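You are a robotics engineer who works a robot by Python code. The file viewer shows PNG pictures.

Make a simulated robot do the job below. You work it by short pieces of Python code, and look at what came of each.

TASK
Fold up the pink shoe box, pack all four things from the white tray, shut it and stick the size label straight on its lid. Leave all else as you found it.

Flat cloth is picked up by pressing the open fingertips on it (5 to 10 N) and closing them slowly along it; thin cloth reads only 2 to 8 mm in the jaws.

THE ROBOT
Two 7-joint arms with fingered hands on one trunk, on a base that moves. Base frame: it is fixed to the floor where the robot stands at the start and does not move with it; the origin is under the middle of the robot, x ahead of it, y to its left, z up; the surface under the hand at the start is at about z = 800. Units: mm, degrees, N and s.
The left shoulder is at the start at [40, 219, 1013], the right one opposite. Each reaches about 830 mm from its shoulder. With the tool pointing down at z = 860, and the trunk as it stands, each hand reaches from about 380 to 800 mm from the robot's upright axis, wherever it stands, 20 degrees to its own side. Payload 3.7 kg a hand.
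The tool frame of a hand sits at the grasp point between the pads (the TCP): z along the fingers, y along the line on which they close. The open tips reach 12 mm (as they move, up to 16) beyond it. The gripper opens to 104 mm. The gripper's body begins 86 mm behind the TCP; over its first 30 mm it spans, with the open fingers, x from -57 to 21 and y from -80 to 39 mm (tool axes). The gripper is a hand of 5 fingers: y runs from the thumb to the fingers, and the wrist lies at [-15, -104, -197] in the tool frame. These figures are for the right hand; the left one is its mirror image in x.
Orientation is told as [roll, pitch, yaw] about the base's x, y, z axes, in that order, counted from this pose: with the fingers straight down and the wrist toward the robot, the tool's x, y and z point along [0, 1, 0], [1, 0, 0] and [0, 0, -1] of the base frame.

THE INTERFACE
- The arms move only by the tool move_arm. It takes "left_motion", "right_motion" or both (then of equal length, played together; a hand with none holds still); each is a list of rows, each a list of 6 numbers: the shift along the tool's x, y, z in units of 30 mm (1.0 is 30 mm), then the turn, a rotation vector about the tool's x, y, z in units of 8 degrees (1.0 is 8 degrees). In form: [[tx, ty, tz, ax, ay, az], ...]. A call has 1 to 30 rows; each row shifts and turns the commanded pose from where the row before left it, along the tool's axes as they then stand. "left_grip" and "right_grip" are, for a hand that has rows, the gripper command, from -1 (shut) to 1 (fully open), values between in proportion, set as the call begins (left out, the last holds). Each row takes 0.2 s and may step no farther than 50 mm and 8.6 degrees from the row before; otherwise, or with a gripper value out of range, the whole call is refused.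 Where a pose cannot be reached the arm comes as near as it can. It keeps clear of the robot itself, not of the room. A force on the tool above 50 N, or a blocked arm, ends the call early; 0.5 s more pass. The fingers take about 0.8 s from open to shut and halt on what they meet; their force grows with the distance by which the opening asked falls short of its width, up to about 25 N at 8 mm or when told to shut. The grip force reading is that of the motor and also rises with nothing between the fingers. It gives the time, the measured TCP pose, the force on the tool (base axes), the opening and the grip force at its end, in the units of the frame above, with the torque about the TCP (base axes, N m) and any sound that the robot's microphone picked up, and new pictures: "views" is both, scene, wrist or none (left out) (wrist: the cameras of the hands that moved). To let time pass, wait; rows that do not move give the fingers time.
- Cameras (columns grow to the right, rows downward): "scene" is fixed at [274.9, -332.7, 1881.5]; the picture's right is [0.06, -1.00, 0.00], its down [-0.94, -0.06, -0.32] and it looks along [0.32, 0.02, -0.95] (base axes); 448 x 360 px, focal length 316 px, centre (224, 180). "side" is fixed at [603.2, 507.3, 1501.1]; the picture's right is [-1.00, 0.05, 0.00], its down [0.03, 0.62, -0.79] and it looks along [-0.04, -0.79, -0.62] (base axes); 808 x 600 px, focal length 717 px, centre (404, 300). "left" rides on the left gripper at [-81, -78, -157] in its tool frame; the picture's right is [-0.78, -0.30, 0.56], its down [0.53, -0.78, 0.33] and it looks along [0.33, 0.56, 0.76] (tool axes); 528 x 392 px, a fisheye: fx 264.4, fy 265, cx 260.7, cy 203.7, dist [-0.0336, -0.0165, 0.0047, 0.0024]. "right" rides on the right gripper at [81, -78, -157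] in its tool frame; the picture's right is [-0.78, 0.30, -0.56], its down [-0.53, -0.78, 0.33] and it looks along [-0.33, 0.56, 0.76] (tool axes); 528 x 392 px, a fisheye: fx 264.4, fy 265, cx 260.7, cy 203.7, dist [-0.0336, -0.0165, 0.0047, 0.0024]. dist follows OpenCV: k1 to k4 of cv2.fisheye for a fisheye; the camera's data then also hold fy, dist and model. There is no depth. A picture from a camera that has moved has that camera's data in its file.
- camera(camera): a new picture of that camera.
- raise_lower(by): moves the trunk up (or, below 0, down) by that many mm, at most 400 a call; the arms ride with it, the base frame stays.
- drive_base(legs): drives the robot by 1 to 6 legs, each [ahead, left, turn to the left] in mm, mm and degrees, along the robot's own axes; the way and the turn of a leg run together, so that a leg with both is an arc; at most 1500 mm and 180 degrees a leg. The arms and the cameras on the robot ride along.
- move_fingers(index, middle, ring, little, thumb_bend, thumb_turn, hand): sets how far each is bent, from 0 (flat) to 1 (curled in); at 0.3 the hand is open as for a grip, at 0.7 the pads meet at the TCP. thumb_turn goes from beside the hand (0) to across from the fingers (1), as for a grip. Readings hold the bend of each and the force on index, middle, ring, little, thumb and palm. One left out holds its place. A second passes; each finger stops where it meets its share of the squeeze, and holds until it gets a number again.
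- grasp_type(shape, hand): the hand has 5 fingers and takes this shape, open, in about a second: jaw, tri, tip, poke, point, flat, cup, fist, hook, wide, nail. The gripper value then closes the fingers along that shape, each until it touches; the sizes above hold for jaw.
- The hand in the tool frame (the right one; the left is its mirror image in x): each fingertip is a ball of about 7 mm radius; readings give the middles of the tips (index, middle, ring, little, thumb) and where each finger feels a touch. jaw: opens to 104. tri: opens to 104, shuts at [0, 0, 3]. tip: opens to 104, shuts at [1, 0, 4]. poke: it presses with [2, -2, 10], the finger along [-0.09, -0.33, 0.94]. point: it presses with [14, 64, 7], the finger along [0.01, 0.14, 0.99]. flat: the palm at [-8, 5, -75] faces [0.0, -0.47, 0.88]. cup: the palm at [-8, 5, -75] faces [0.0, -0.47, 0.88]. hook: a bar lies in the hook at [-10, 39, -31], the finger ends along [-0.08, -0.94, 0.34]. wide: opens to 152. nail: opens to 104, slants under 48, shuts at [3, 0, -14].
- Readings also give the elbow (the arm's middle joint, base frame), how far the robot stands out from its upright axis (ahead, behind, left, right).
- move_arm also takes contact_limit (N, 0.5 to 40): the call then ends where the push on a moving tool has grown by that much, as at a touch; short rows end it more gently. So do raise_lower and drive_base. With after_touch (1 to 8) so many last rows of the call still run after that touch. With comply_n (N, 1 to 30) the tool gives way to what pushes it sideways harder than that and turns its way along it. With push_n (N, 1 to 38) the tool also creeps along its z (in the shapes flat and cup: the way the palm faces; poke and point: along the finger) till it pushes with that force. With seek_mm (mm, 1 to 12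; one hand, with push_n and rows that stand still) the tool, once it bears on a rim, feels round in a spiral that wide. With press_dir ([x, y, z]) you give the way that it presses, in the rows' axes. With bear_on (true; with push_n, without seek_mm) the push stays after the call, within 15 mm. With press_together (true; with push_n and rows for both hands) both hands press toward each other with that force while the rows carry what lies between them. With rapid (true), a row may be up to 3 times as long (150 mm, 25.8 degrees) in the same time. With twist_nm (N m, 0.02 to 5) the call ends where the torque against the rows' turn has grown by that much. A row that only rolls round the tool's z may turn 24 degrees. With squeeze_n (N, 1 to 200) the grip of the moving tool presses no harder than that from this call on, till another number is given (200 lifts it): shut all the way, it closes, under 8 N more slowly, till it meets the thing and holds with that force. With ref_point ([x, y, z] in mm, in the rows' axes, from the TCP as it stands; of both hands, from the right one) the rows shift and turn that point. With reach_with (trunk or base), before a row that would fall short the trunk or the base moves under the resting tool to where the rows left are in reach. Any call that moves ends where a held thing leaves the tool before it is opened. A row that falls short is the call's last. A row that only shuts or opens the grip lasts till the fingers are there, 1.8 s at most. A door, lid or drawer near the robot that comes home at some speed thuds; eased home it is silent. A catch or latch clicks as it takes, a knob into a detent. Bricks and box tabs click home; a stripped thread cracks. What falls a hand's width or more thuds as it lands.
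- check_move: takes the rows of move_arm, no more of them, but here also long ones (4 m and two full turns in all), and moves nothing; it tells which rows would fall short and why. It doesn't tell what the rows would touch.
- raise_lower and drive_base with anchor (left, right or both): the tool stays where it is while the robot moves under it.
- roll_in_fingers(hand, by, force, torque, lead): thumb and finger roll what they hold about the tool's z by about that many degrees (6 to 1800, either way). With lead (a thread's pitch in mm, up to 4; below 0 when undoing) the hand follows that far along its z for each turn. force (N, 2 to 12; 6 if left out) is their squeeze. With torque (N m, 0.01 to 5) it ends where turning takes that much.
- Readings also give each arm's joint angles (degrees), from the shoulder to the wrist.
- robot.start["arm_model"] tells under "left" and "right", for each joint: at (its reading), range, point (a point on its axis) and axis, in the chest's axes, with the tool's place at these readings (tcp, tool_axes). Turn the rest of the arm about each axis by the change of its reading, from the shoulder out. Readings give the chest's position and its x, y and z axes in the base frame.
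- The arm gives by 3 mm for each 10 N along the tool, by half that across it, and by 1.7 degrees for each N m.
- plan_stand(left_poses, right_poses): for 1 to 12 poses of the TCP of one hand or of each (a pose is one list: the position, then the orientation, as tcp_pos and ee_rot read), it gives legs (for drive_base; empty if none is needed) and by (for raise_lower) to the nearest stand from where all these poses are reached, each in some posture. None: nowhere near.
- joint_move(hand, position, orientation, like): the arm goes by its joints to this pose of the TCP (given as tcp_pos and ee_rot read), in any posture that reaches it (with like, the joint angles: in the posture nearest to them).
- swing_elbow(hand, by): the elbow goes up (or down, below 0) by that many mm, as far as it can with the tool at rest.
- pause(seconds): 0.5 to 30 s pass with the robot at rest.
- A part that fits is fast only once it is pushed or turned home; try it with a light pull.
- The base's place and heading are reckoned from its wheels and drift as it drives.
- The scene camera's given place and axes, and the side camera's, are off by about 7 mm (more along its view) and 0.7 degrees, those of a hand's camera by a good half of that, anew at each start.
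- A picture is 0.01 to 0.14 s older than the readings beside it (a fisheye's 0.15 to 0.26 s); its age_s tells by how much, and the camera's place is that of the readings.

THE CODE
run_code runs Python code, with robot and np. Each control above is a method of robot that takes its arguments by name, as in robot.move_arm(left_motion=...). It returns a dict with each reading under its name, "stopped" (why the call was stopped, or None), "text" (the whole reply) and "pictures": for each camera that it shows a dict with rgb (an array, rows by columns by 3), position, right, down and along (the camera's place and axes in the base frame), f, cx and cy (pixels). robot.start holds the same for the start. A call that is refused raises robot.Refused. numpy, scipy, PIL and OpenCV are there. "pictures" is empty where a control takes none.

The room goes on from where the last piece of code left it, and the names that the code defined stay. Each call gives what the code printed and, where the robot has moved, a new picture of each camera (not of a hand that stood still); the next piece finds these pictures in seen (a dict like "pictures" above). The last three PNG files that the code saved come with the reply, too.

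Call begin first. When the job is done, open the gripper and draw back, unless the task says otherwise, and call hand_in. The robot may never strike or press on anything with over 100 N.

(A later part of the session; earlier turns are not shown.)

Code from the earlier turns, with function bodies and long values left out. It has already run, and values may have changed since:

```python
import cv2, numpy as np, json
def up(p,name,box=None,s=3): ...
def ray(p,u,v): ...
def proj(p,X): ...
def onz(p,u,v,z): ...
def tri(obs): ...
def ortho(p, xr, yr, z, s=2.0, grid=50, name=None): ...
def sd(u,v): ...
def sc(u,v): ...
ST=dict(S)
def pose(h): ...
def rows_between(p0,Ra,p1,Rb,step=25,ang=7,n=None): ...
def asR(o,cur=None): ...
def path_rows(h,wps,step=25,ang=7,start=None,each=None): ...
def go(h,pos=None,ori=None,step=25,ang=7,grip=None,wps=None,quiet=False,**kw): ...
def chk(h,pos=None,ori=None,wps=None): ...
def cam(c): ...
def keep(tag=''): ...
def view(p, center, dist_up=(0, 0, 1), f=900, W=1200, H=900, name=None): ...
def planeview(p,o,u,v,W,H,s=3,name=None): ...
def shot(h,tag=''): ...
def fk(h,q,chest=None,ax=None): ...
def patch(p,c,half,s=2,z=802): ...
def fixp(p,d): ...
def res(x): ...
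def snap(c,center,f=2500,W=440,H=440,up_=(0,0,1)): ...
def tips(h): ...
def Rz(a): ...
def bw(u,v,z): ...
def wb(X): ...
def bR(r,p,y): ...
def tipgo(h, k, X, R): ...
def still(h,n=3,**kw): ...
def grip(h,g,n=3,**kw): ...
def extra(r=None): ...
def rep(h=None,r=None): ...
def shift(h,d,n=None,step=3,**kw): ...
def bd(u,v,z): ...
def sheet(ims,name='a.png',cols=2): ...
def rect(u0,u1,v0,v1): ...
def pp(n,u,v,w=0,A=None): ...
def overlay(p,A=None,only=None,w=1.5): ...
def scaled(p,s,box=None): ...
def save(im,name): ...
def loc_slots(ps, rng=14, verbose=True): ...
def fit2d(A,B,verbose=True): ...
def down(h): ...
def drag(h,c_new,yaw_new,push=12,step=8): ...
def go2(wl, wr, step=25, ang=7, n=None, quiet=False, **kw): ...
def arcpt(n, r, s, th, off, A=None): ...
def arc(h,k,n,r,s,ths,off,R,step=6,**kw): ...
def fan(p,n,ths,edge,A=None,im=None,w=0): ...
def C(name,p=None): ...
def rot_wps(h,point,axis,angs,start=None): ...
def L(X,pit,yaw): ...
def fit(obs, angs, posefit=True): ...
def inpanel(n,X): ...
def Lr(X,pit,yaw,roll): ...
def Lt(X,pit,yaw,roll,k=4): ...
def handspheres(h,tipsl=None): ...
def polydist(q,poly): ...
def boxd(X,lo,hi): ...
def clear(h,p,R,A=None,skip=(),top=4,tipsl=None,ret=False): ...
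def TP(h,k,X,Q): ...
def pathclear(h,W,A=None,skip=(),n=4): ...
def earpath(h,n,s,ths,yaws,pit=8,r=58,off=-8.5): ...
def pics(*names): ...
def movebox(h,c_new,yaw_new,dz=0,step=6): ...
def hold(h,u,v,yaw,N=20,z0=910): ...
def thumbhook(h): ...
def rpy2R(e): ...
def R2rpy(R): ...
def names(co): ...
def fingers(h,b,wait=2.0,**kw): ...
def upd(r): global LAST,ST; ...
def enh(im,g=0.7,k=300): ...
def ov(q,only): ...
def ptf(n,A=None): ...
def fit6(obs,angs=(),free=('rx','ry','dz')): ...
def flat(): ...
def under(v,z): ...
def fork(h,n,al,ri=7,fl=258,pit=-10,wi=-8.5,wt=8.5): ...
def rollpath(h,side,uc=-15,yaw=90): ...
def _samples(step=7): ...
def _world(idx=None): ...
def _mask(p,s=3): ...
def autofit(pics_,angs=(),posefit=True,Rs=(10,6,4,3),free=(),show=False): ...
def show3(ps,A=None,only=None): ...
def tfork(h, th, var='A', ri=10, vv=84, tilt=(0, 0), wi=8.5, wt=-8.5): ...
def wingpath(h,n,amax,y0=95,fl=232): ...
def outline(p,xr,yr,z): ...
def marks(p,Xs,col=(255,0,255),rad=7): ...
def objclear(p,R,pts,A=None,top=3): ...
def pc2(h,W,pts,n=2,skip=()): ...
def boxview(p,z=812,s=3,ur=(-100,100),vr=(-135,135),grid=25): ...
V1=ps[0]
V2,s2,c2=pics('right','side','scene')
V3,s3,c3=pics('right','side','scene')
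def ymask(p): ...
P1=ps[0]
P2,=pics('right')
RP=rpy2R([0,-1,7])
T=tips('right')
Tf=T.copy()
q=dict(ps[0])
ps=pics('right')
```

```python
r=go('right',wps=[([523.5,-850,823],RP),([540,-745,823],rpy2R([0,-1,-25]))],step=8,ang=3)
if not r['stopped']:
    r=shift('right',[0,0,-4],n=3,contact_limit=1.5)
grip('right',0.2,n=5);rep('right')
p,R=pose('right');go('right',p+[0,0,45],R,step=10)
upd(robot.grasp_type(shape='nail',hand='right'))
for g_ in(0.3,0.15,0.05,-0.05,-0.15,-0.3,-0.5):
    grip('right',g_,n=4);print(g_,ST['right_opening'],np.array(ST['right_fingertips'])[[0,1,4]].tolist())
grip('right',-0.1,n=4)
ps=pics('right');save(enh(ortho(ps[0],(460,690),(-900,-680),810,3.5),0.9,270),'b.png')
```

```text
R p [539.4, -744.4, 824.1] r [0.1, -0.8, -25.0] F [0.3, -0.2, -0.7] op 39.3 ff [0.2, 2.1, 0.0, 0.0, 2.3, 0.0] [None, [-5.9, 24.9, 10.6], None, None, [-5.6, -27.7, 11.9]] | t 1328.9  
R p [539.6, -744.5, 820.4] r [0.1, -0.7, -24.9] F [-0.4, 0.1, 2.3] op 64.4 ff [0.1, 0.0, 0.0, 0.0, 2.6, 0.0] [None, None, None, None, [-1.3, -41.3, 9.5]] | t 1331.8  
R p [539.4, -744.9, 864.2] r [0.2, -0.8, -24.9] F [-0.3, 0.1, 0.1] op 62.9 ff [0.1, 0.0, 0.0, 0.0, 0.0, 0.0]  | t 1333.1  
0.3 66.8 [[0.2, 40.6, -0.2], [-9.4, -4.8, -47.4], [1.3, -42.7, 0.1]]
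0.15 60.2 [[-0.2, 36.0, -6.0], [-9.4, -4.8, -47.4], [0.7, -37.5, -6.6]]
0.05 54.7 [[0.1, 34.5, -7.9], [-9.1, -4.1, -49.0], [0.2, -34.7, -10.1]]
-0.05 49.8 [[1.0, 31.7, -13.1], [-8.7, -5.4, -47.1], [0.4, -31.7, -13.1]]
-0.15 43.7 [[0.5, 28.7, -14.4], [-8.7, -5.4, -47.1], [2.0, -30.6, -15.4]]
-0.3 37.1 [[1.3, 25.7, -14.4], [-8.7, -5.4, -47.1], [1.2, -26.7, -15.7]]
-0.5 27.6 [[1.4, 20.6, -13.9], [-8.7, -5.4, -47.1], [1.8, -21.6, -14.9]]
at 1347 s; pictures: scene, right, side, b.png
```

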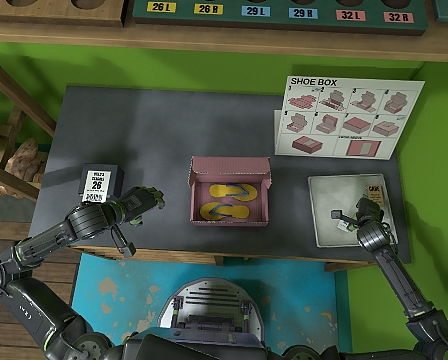

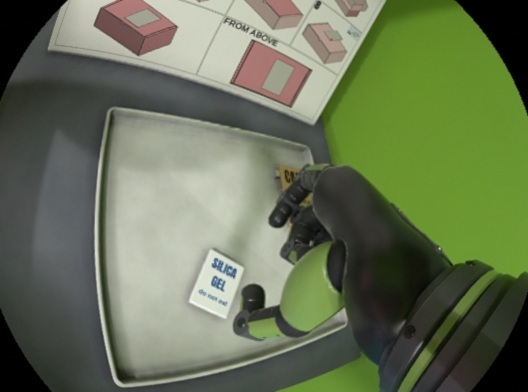

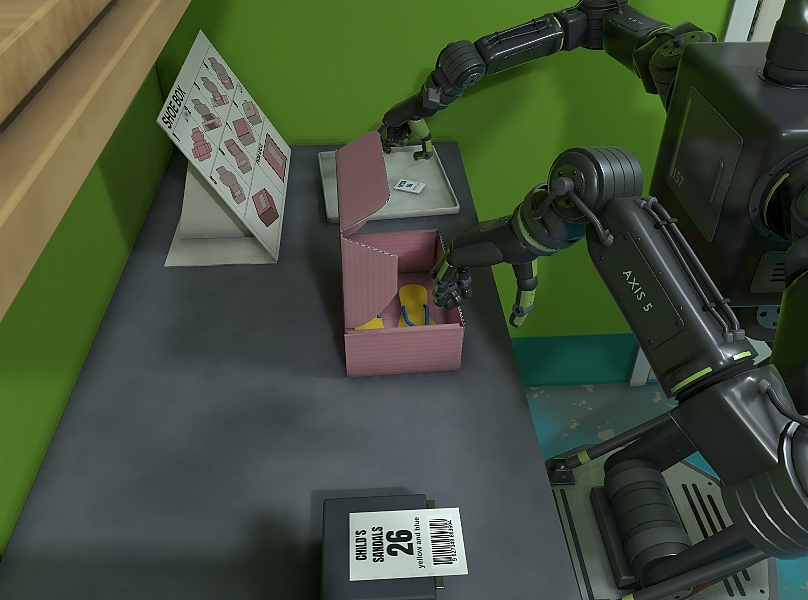

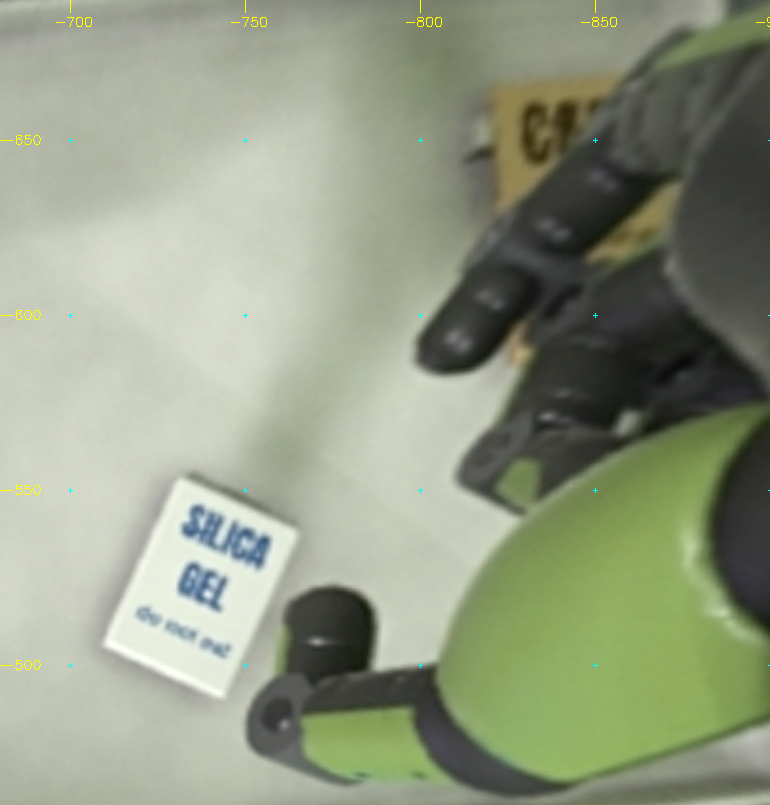

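```python
RN=rpy2R([0,0,65]);pc=np.array([523.5,-738,0])-RN@[1,-0.5,0]
go('right',wps=[(pc+[0,0,860],RN),(pc+[0,0,812],RN)],step=12,ang=7)
ps=pics('right');rep('right')
T=tips('right');Tf=T.copy();Tf[:,2]=810;print(T[[0,4]].round(1))
q=dict(ps[0]);q['rgb']=marks(ps[0],Tf[[0,4]])
save(enh(scaled(q,4,(180,150,350,370))['rgb'],0.9,270),'b.png')
```

```text
R p [524.9, -736.6, 812.0] r [-0.2, 0.0, 65.2] F [0.2, 0.4, -0.4] op 46.3 ff [0.0, 0.1, 0.0, 0.0, 0.1, 0.1]  | t 1350.4  
R p [524.2, -737.7, 812.1] r [-0.3, 0.2, 65.2] F [0.0, 0.1, 0.5] op 46.3 ff [0.0, 0.1, 0.1, 0.1, 0.1, 0.0]  | t 1350.9  
[[ 535.4 -710.   826.2]
 [ 510.2 -765.5  826.8]]
at 1351 s; pictures: scene, right, side, b.png
```

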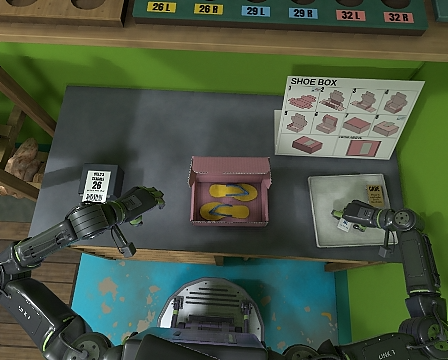

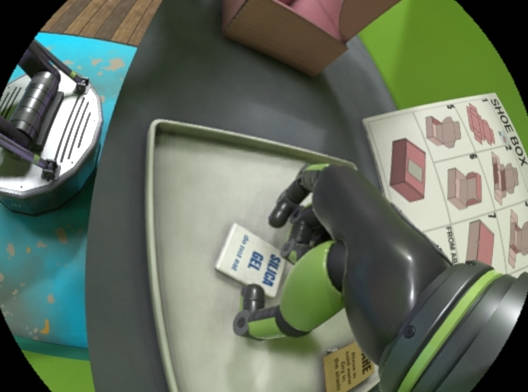

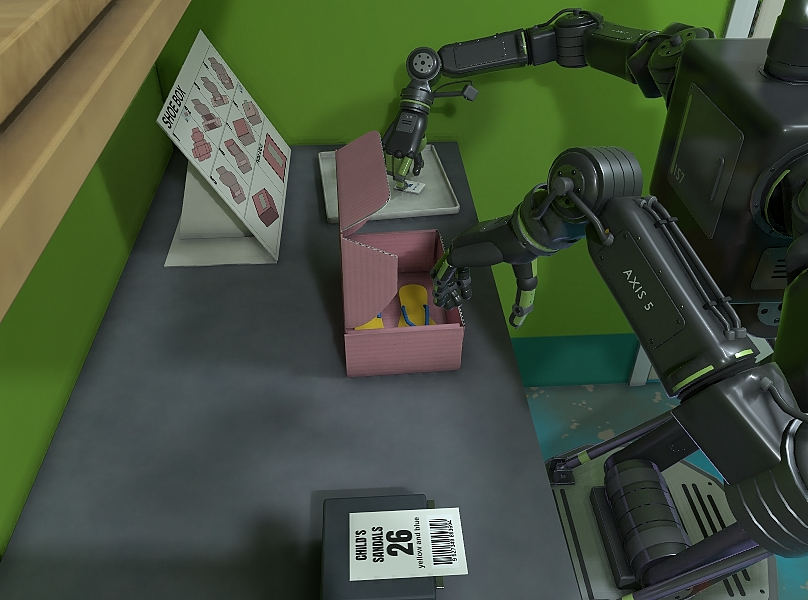

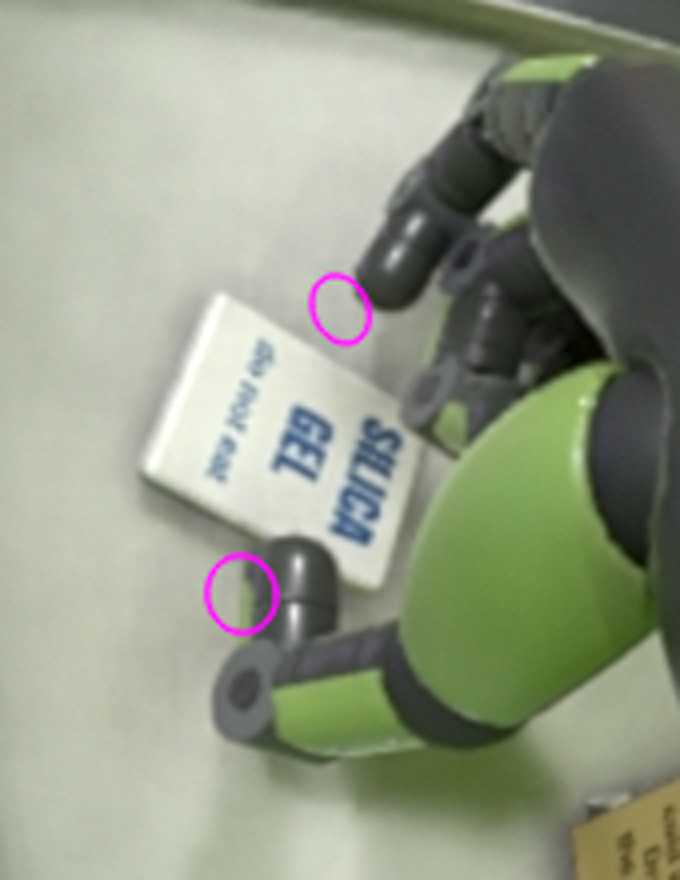

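```python
r=go('right',pc+[0,0,803],RN,step=3,contact_limit=3)
r=still('right',n=12,push_n=3.0);rep('right')
r=still('right',n=10,right_grip=-1,squeeze_n=5,push_n=3.0);rep('right')
r=shift('right',[0,0,16],n=3);rep('right')
upd(robot.pause(seconds=1.5));rep('right')
ps=pics('right','side');sheet([enh(scaled(ps[0],4,(180,150,350,370))['rgb'],0.9,270),scaled(ps[1],8,(365,120,450,230))['rgb']],'b.png')
```

```text
R p [526.3, -738.7, 803.2] r [0.0, -0.2, 65.0] F [-0.1, -0.4, -0.3] op 46.3 ff [0.0, 0.0, 0.0, 0.0, 0.0, 0.1]  | t 1352.0  
R p [525.7, -737.5, 798.2] r [-0.1, -0.1, 65.1] F [1.0, 0.2, 3.4] op 46.4 ff [0.0, 0.1, 0.1, 0.0, 3.0, 0.0] [None, None, None, None, [-1.6, -26.1, -5.1]] | t 1354.5  
R p [525.1, -737.5, 797.2] r [0.0, -0.1, 65.1] F [1.0, 0.3, 3.4] op 34.4 ff [4.4, 0.1, 0.0, 0.0, 5.7, 0.0] [[2.2, 19.3, -12.6], None, None, None, [0.4, -21.2, -11.0]] | t 1356.9  
R p [525.0, -737.4, 811.6] r [0.0, -0.2, 65.1] F [0.6, -0.5, -0.1] op 32.3 ff [4.3, 0.0, 0.1, 0.0, 4.5, 0.1] [[2.9, 18.3, -10.0], None, None, None, [-0.1, -20.2, -9.6]] | t 1357.9  
R p [525.1, -737.4, 811.6] r [0.0, -0.2, 65.1] F [0.0, 0.3, 1.1] op 32.3 ff [4.1, 0.0, 0.0, 0.1, 4.4, 0.1] [[1.5, 18.1, -10.5], None, None, None, [0.2, -20.6, -9.8]] | t 1359.4
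at 1360 s; pictures: scene, right, side, b.png
```

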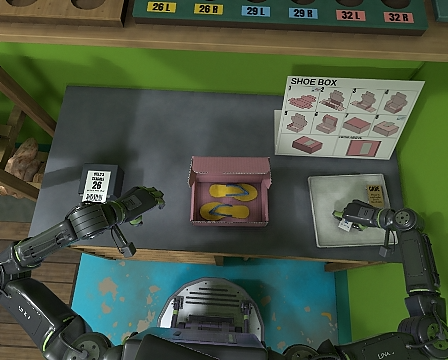

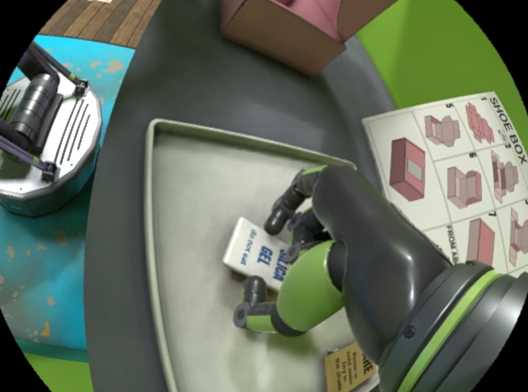

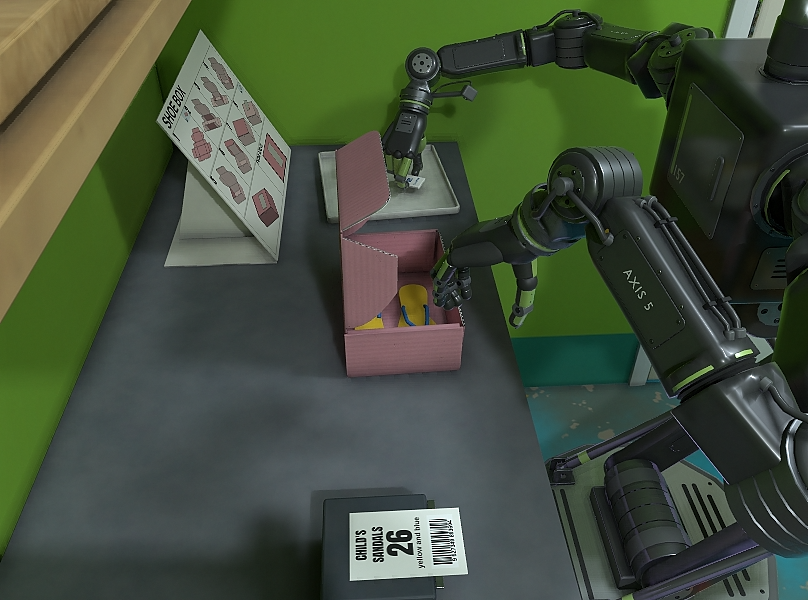

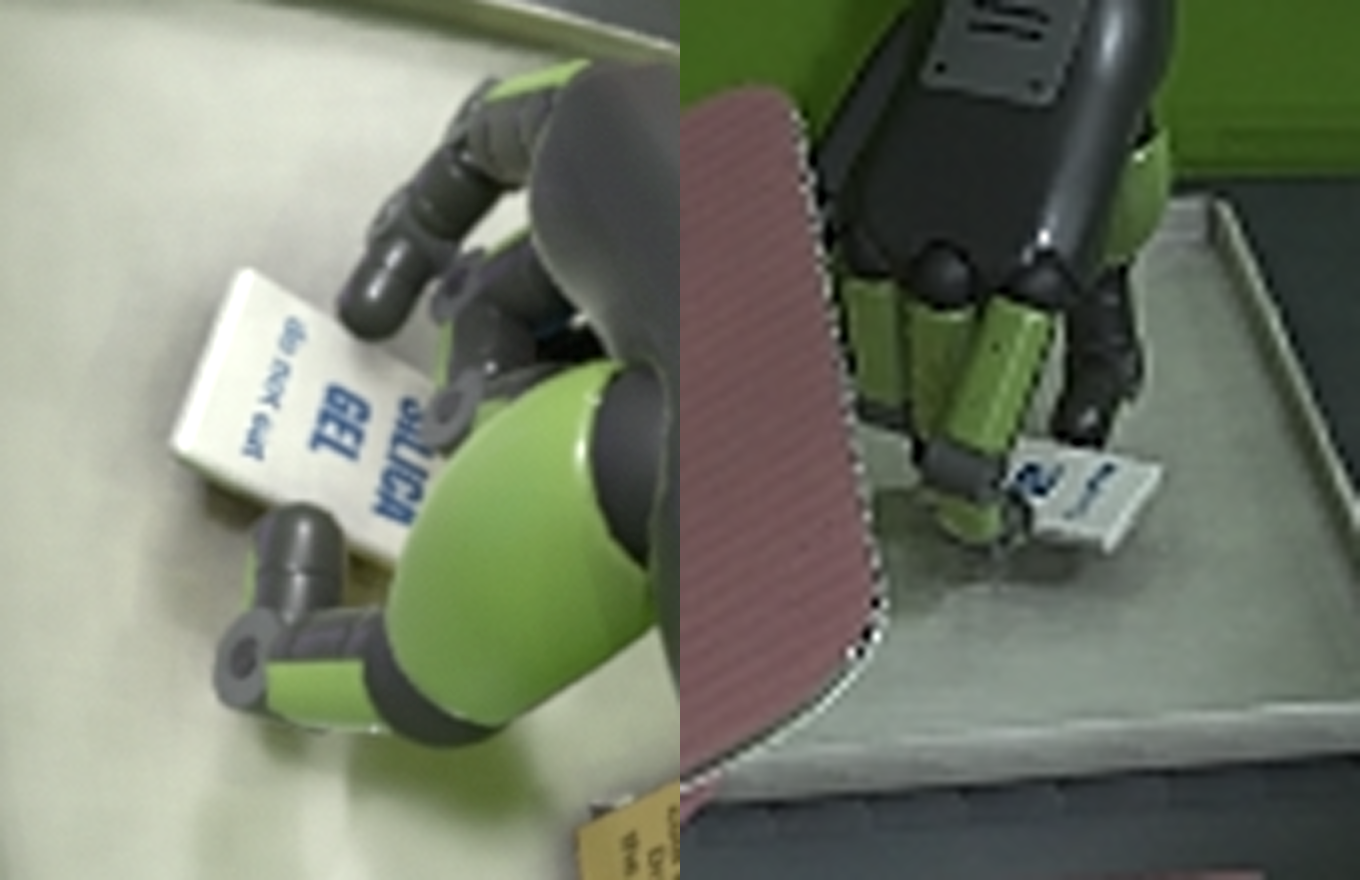

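```python
p,R=pose('right')
W=[(p+[0,5,22],R),([528,-660,845],rpy2R([0,0,35])),(bw(-55,-230,905),bR(0,0,0)),(bw(-62,-150,908),bR(0,0,0)),(bw(-60,-40,908),bR(0,0,0)),(bw(-12,-38,895),bR(0,0,0))]
pathclear('right',W+[(bw(-12,-38,808),bR(0,0,0))],n=2)
r=go('right',wps=W[:2],step=10,ang=3)
if not r['stopped']: r=go('right',wps=W[2:],step=12,ang=3)
ps=pics('right','side','scene');rep('right');show3(ps)
```

```text
f0/tray:6 th/tray:8 f1/tray:24
   f0/tray:17 th/tray:19 f1/tray:35
--
   f0/tray:22 th/tray:25 f1/tray:40
   f0/tray:28 th/tray:30 f1/tray:46
--
   f0/tray:59 th/tray:60 f1/tray:76
   f0/WR:99 palm/WR:99 f0/tray:100
--
   f0/WR:60 palm/WR:65 f0/OR:66
   f0/WR:24 f0/OR:38 f0/SR:38
--
   f1/WR:20 f0/WR:21 f2/WR:27
   th/F:34 f3/WR:43 palm/WR:44
--
   f3/WR:27 palm/WR:27 th/F:34
   palm/WR:20 f3/WR:22 f0/lid:27
--
   th/F:15 palm/WR:21 f3/WR:23
   th/F:4 f0/base:10 th/base:12
--
R p [528.9, -661.2, 844.0] r [0.0, -0.1, 35.0] F [0.2, -0.9, 0.0] op 33.2 ff [5.3, 0.1, 0.0, 0.0, 5.2, 0.0] [[-0.7, 17.9, -9.4], None, None, None, [-0.2, -19.4, -9.2]] | t 1363.6  
R p [556.6, -374.2, 892.4] r [-0.3, 0.2, 3.1] F [-0.5, 0.6, -0.4] op 32.9 ff [4.7, 0.0, 0.0, 0.1, 4.4, 0.0] [[-1.3, 18.9, -8.6], None, None, None, [-1.1, -19.9, -9.4]] | t 1371.7  
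R p [556.2, -374.1, 892.5] r [-0.2, 0.1, 3.1] F [0.5, 0.1, 0.1] op 32.9 ff [4.8, 0.1, 0.0, 0.0, 4.5, 0.0] [[-0.6, 19.4, -8.8], None, None, None, [-0.7, -19.1, -9.5]] | t 1372.2
at 1372 s; pictures: scene, right, side, a.png
```

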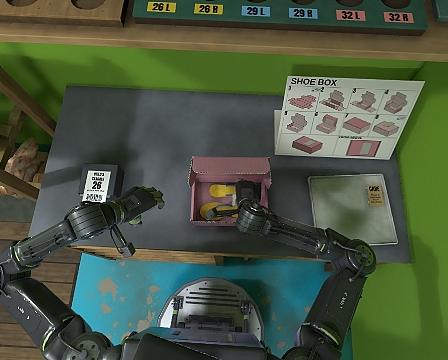

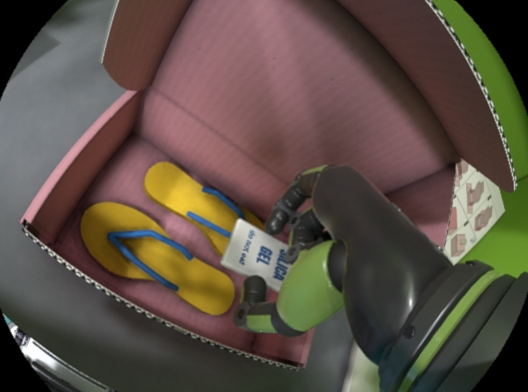

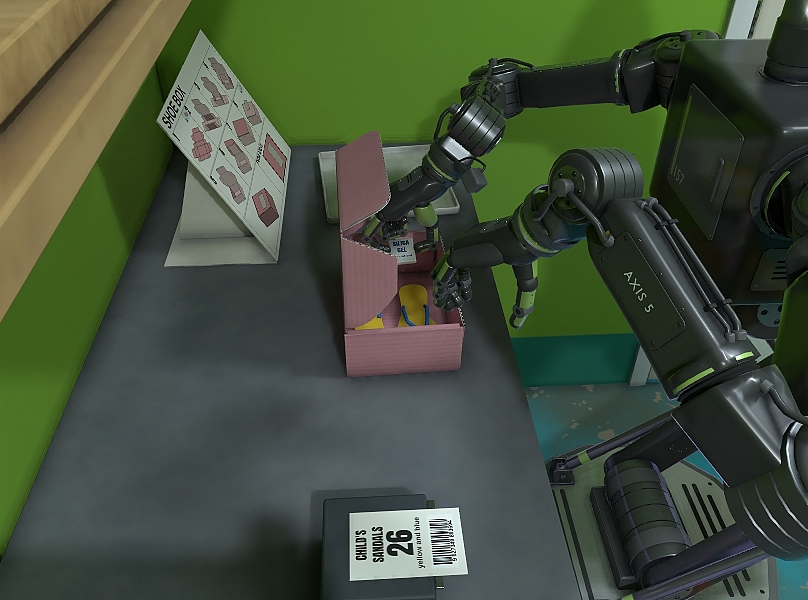

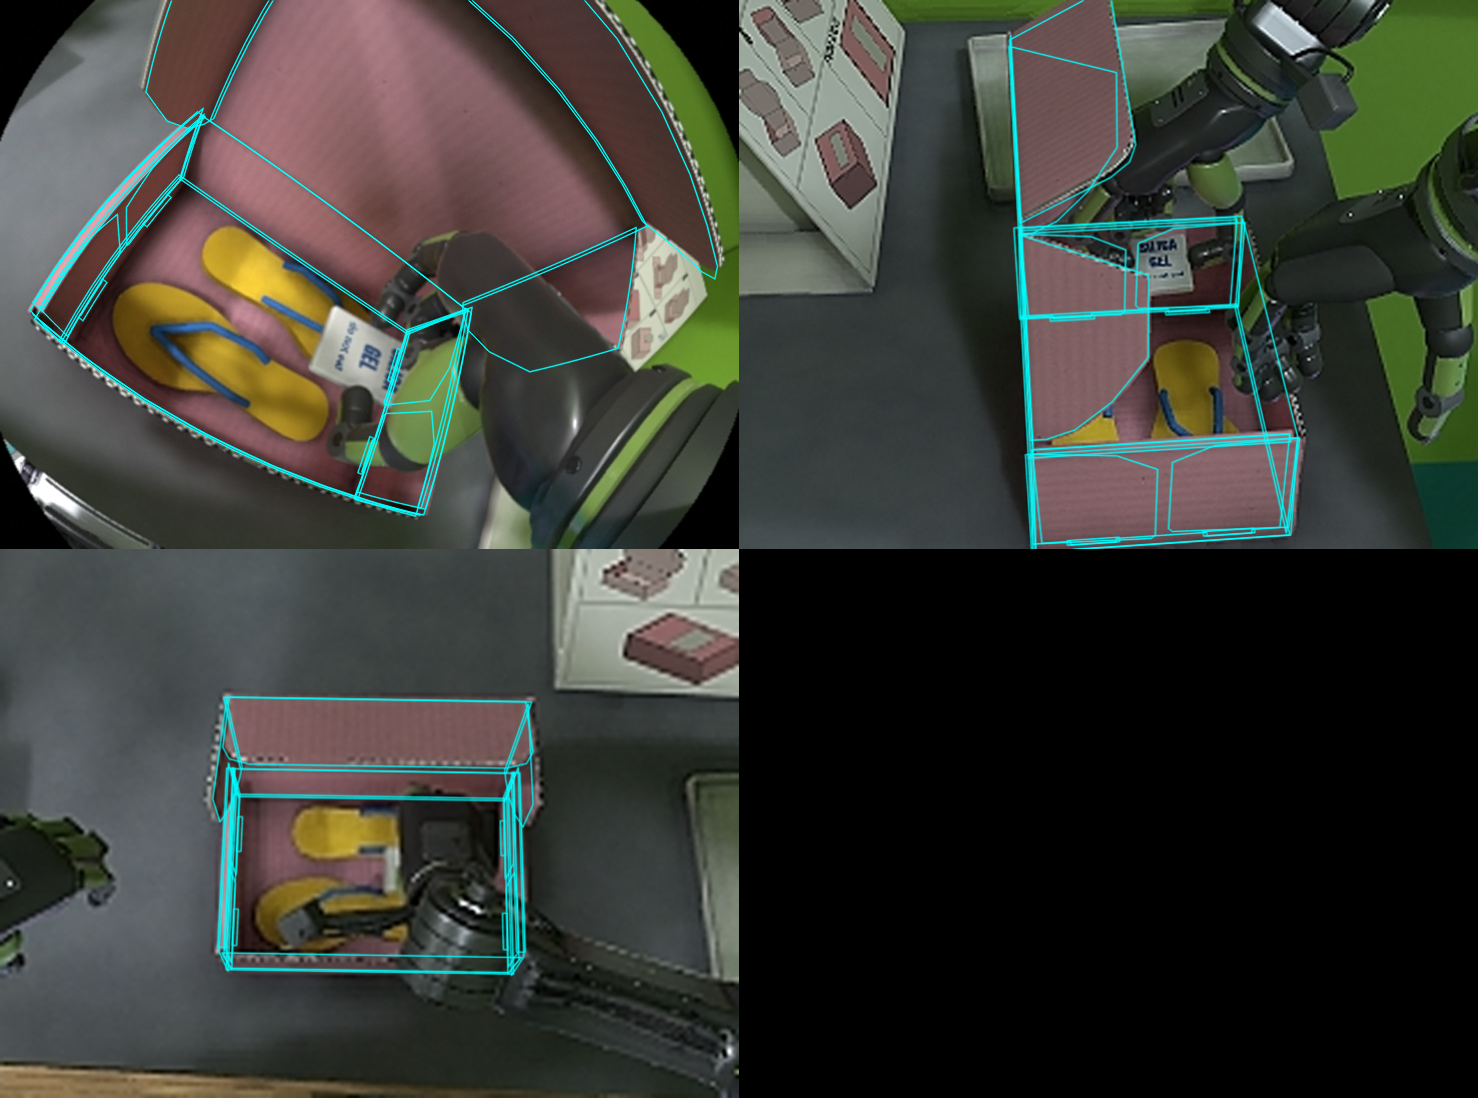

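```python
RB=bR(0,2,0)
r=go('right',bw(-11,-42,825),RB,step=6,contact_limit=3)
if not r['stopped']: r=go('right',bw(-11,-42,806),RB,step=2,contact_limit=1.5)
p,R=pose('right');print(wb(p))
if p[2]<822:
    shift('right',[0,0,1],n=1)
    grip('right',-0.15,n=6);rep('right')
    r=go('right',p+[0,0,30],R,step=4,contact_limit=2)
    if not r['stopped']: r=go('right',wps=[(bw(-12,-42,880),R),(bw(-55,-40,915),R)],step=10,contact_limit=3)
ps=pics('right','side','scene');rep('right')
sheet([enh(boxview(ps[0],816)),enh(boxview(ps[2],813))])
```

```text
R p [553.9, -379.9, 826.8] r [0.1, 2.0, 3.0] F [0.2, 0.4, 0.4] op 32.9 ff [5.1, 0.0, 0.0, 0.0, 4.8, 0.0] [[-1.8, 19.2, -8.2], None, None, None, [-0.9, -18.7, -8.8]] | t 1375.4  
R p [554.2, -377.3, 816.8] r [0.1, 1.9, 3.2] F [-0.4, 0.7, 0.9] op 33.0 ff [6.1, 0.0, 0.0, 0.0, 5.0, 0.1] [[-2.3, 19.5, -8.0], None, None, None, [-1.1, -19.6, -9.3]] | t 1377.5 STOP stopped in row 8 (right hand): the force on the tool changed by as much as was asked; the  
[-12.3 -40.6 816.8]
R p [553.8, -377.4, 816.6] r [0.0, 2.4, 3.2] F [-0.3, 0.3, 0.2] op 42.9 ff [0.0, 0.0, 0.1, 0.0, 0.0, 0.0]  | t 1379.9  
R p [554.3, -379.4, 846.8] r [0.1, 2.0, 3.2] F [0.2, 0.4, -0.3] op 42.9 ff [0.0, 0.1, 0.1, 0.0, 0.0, 0.1]  | t 1381.9  
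R p [512.4, -379.7, 915.2] r [0.0, 1.6, 3.2] F [-0.7, 0.5, 0.6] op 42.9 ff [0.0, 0.0, 0.1, 0.0, 0.0, 0.0]  | t 1386.0  
R p [512.6, -379.5, 914.9] r [0.0, 1.6, 3.2] F [-1.4, -0.2, 0.4] op 42.9 ff [0.0, 0.1, 0.1, 0.0, 0.0, 0.1]  | t 1386.5
at 1386 s; pictures: scene, right, side, a.png
```

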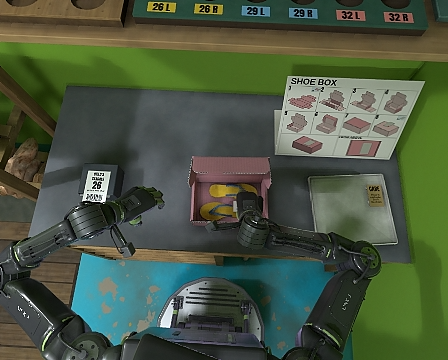

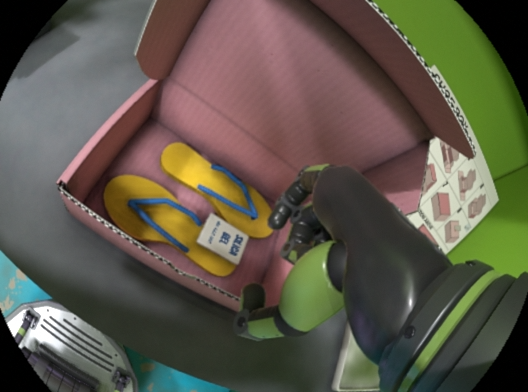

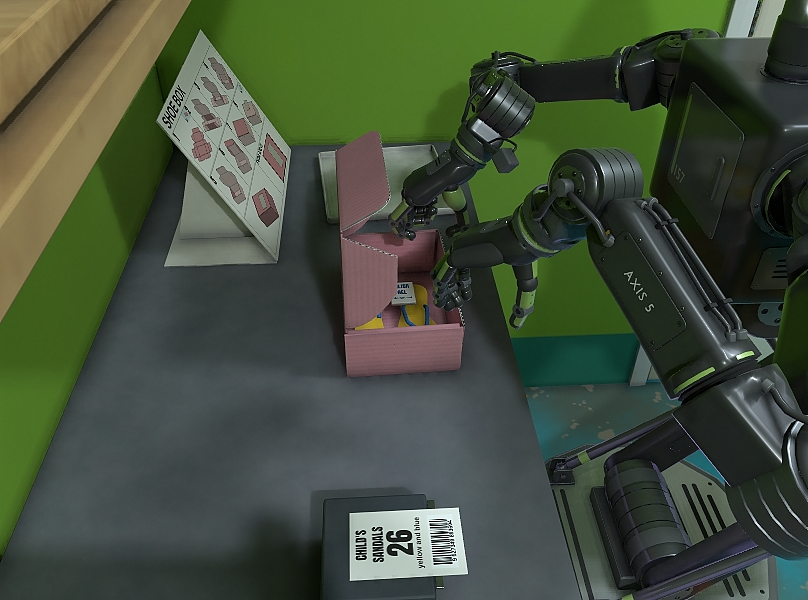

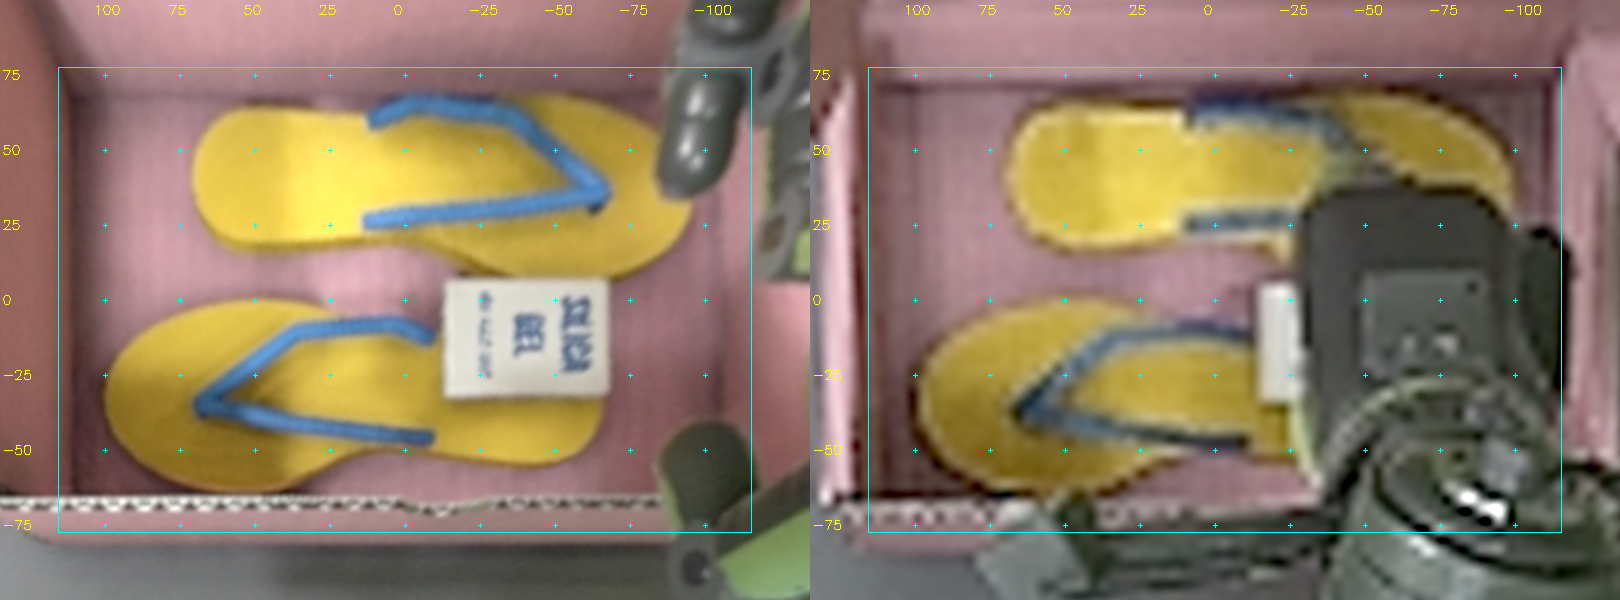

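```python
W=[(bw(-62,-150,915),bR(0,0,0)),([530,-600,900],rpy2R([0,0,-10])),([600,-760,860],rpy2R([0,0,-30])),([640,-790,835],rpy2R([0,0,-50]))]
pathclear('right',W,n=1)
go('right',wps=W,step=25);print(ST['right_elbow'])
K1,=pics('right')
go('right',[655,-842,850],rpy2R([0,0,4]),step=20);print(ST['right_elbow'])
K2,=pics('right')
def patch(p,z,xr=(580,672),yr=(-872,-812)): 
    return cv2.cvtColor(ortho(p,xr,yr,z,3,grid=0),cv2.COLOR_RGB2GRAY).astype(np.float32)
sheet([enh(ortho(v,(560,700),(-910,-790),811,4.5),0.9,270) for v in (K1,K2,V2)],cols=3)
for v in(K1,K2,V1,V2,V3,P1):print(v['position'].round(0))
```

```text
f0/WR:23 palm/WR:40 f1/WR:42
--
   f0/tray:86 th/tray:87 f1/tray:98
--
   th/tray:45 f0/tray:45 f1/tray:58
--
   th/tray:20 f0/tray:20 f1/tray:33
--
R p [639.3, -791.5, 833.3] r [-0.1, 0.2, -50.1] F [-0.5, -0.1, -0.6] op 42.9 ff [0.1, 0.0, 0.0, 0.1, 0.1, 0.0]  | t 1391.5  
[271.4, -779.1, 1042.5]
R p [655.7, -841.7, 850.6] r [0.3, -0.5, 4.3] F [-0.3, -0.1, 0.9] op 42.9 ff [0.0, 0.0, 0.0, 0.0, 0.0, 0.0]  | t 1394.2  
[269.5, -780.6, 1051.2]
[ 656. -679.  995.]
[ 573. -764. 1011.]
[ 461. -830. 1061.]
[ 530. -764. 1061.]
[ 584. -768. 1061.]
[ 438. -774. 1029.]
at 1395 s; pictures: scene, right, side, a.png
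```

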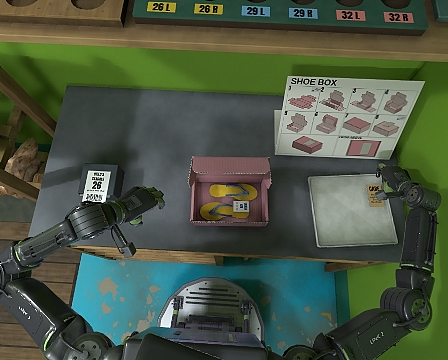

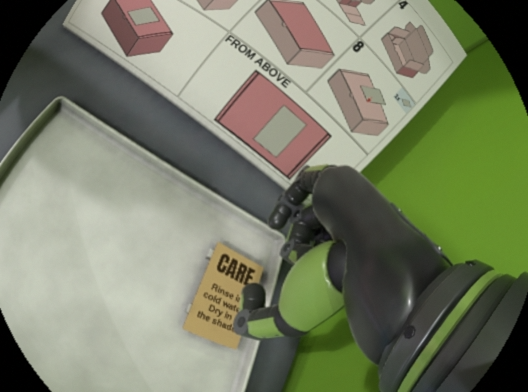

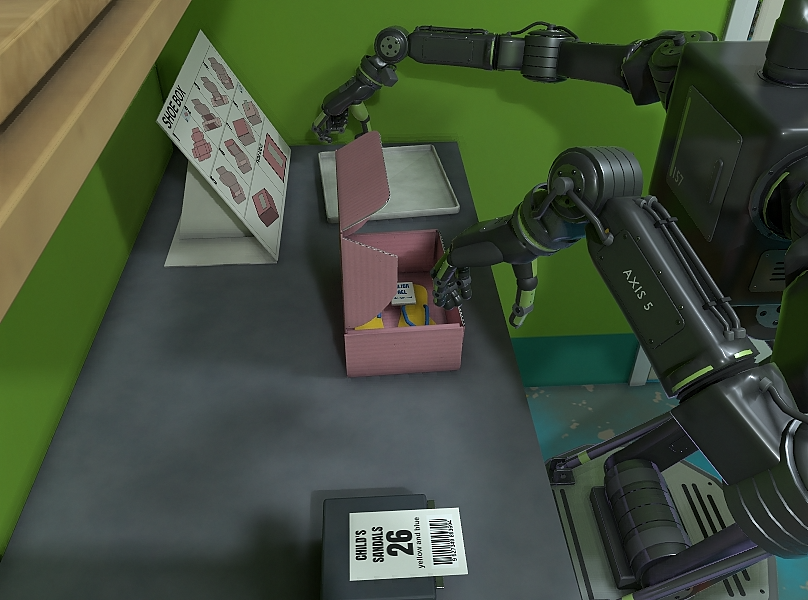

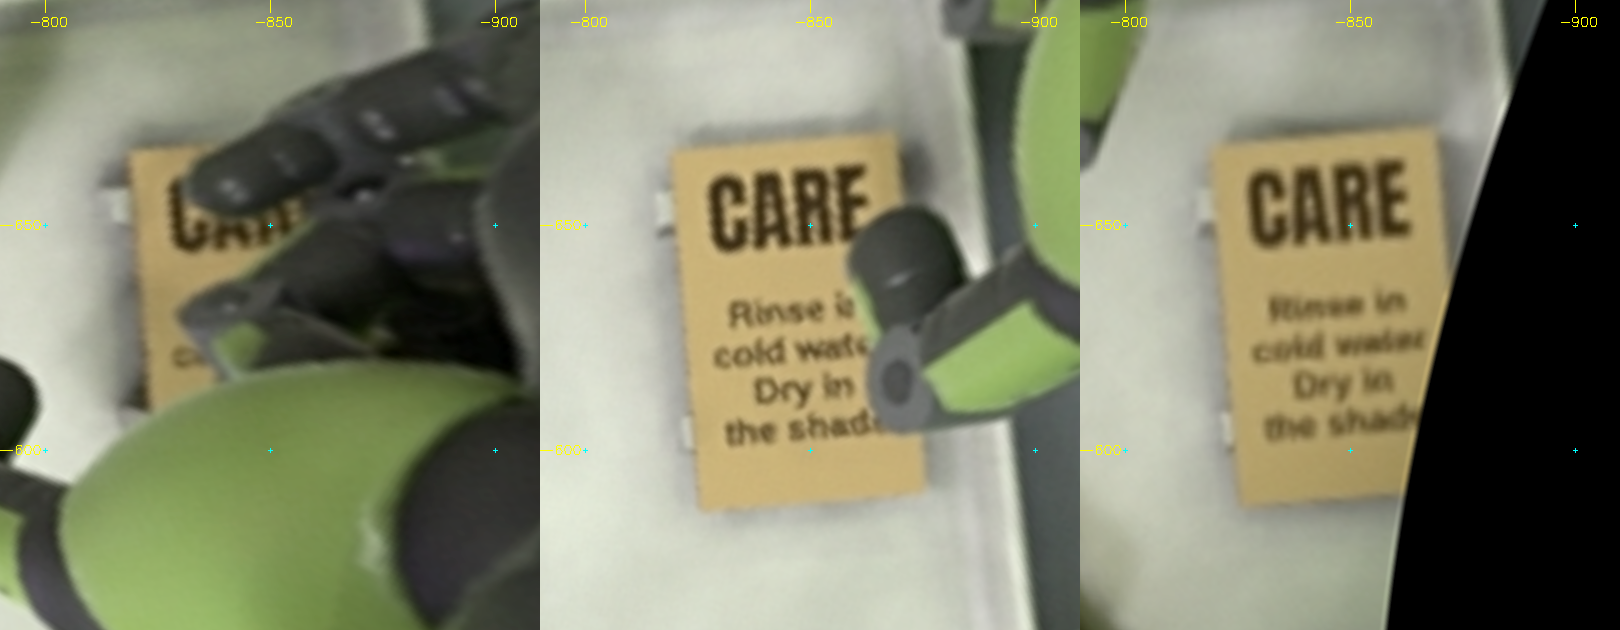

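```python
RK=rpy2R([0,-0.7,4.5])
go('right',[630,-846,860],RK,step=15,quiet=True)
upd(robot.grasp_type(shape='tri',hand='right'))
grip('right',0.72,n=4)
go('right',[629,-846.5,830],RK,step=6,contact_limit=3)
ps=pics('right');rep('right');print(np.array(ST['right_fingertips'])[[0,1,4]])
T=tips('right');Tf=T.copy();Tf[:,2]=812;print(T[[0,1,4]].round(1))
q=dict(ps[0]);q['rgb']=marks(ps[0],Tf[[0,1,4]])
save(enh(scaled(q,4,(170,150,340,370))['rgb'],0.9,270),'b.png')
```

```text
R p [629.8, -845.9, 829.5] r [0.0, -0.9, 4.8] F [0.3, 0.2, -0.1] op 88.3 ff [0.1, 0.0, 0.1, 0.0, 0.1, 0.1]  | t 1401.5  
R p [627.9, -847.4, 829.0] r [0.0, -0.9, 4.8] F [0.2, 1.2, -0.5] op 88.3 ff [0.0, 0.0, 0.0, 0.1, 0.1, 0.0]  | t 1402.0  
[[  9.   51.7   4.2]
 [ -8.6  52.4   3.6]
 [  0.3 -51.9   2.9]]
[[ 678.7 -834.1  825.6]
 [ 680.9 -851.6  826.2]
 [ 576.2 -851.4  825.3]]
at 1402 s; pictures: scene, right, side, b.png
```

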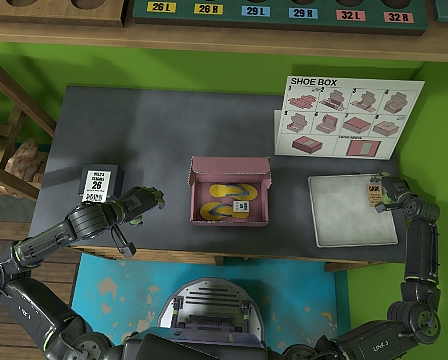

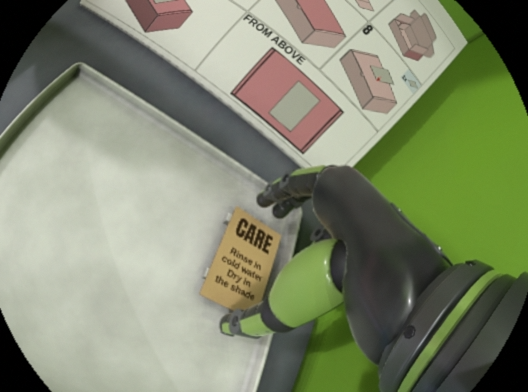

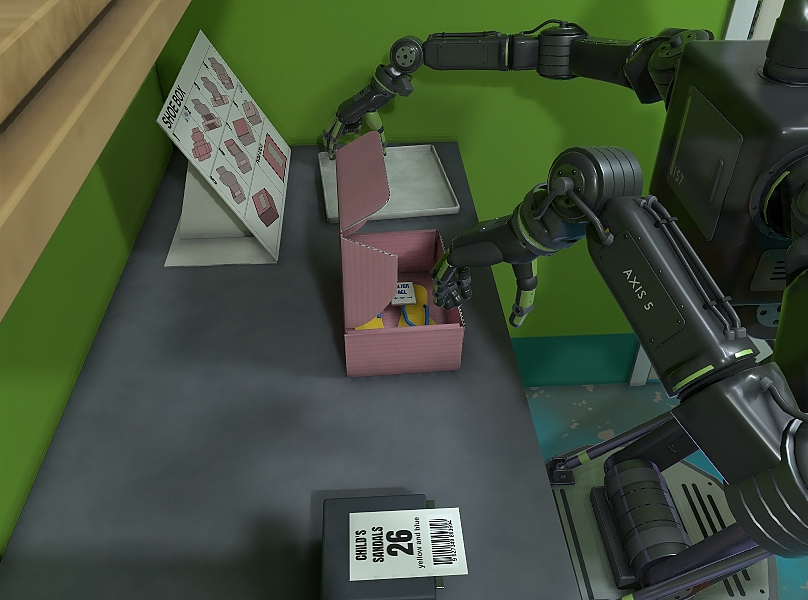

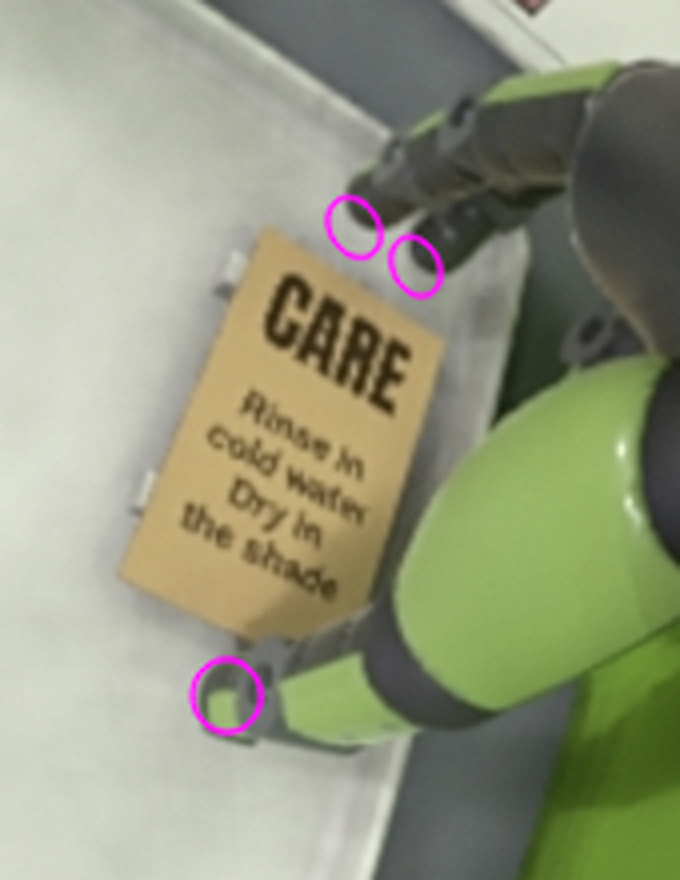

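```python
go('right',[628.5,-847,820],RK,step=4,contact_limit=3)
r=still('right',n=12,push_n=3.0);rep('right')
print(tips('right')[[0,1,4]].round(1))
r=still('right',n=10,right_grip=0.3,squeeze_n=3.5);rep('right')
print(np.array(ST['right_fingertips'])[[0,1,4]],tips('right')[[0,1,4]].round(1))
ps=pics('right');rep('right');save(enh(scaled(ps[0],4,(170,150,340,370))['rgb'],0.9,270),'b.png')
```

```text
R p [628.7, -847.1, 821.2] r [0.0, -0.9, 4.0] F [0.1, 0.3, -0.5] op 88.3 ff [0.0, 0.1, 0.0, 0.0, 0.1, 0.0]  | t 1402.9  
R p [629.6, -846.2, 814.2] r [-0.1, -1.1, 4.1] F [0.5, -0.5, 3.7] op 87.8 ff [0.0, 2.1, 0.0, 0.1, 0.8, 0.1] [None, [-10.9, 53.2, 11.4], None, None, [0.7, -53.4, 9.9]] | t 1405.5  
[[ 680.6 -833.5  811. ]
 [ 682.5 -851.   811.6]
 [ 576.8 -849.8  809.5]]
R p [629.5, -845.9, 814.6] r [-0.1, -0.8, 4.1] F [-0.3, 0.3, 3.5] op 75.9 ff [2.1, 3.0, 0.0, 0.1, 6.1, 0.0] [[8.5, 38.2, 3.4], [-10.3, 39.8, 6.7], None, None, [1.6, -46.8, 4.9]] | t 1407.7  
[[  8.7  42.9   4.2]
 [ -8.7  43.2   4. ]
 [ -0.6 -47.9   2.5]] [[ 671.7 -834.2  811. ]
 [ 673.3 -851.5  811.2]
 [ 581.8 -849.9  811.4]]
R p [629.5, -845.9, 814.6] r [-0.1, -0.8, 4.1] F [0.0, 0.2, 3.8] op 75.9 ff [2.0, 3.1, 0.1, 0.0, 6.1, 0.1] [[8.7, 36.7, 3.5], [-9.6, 39.6, 6.8], None, None, [0.9, -46.9, 4.7]] | t 1408.2
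at 1408 s; pictures: scene, right, side, b.png
```

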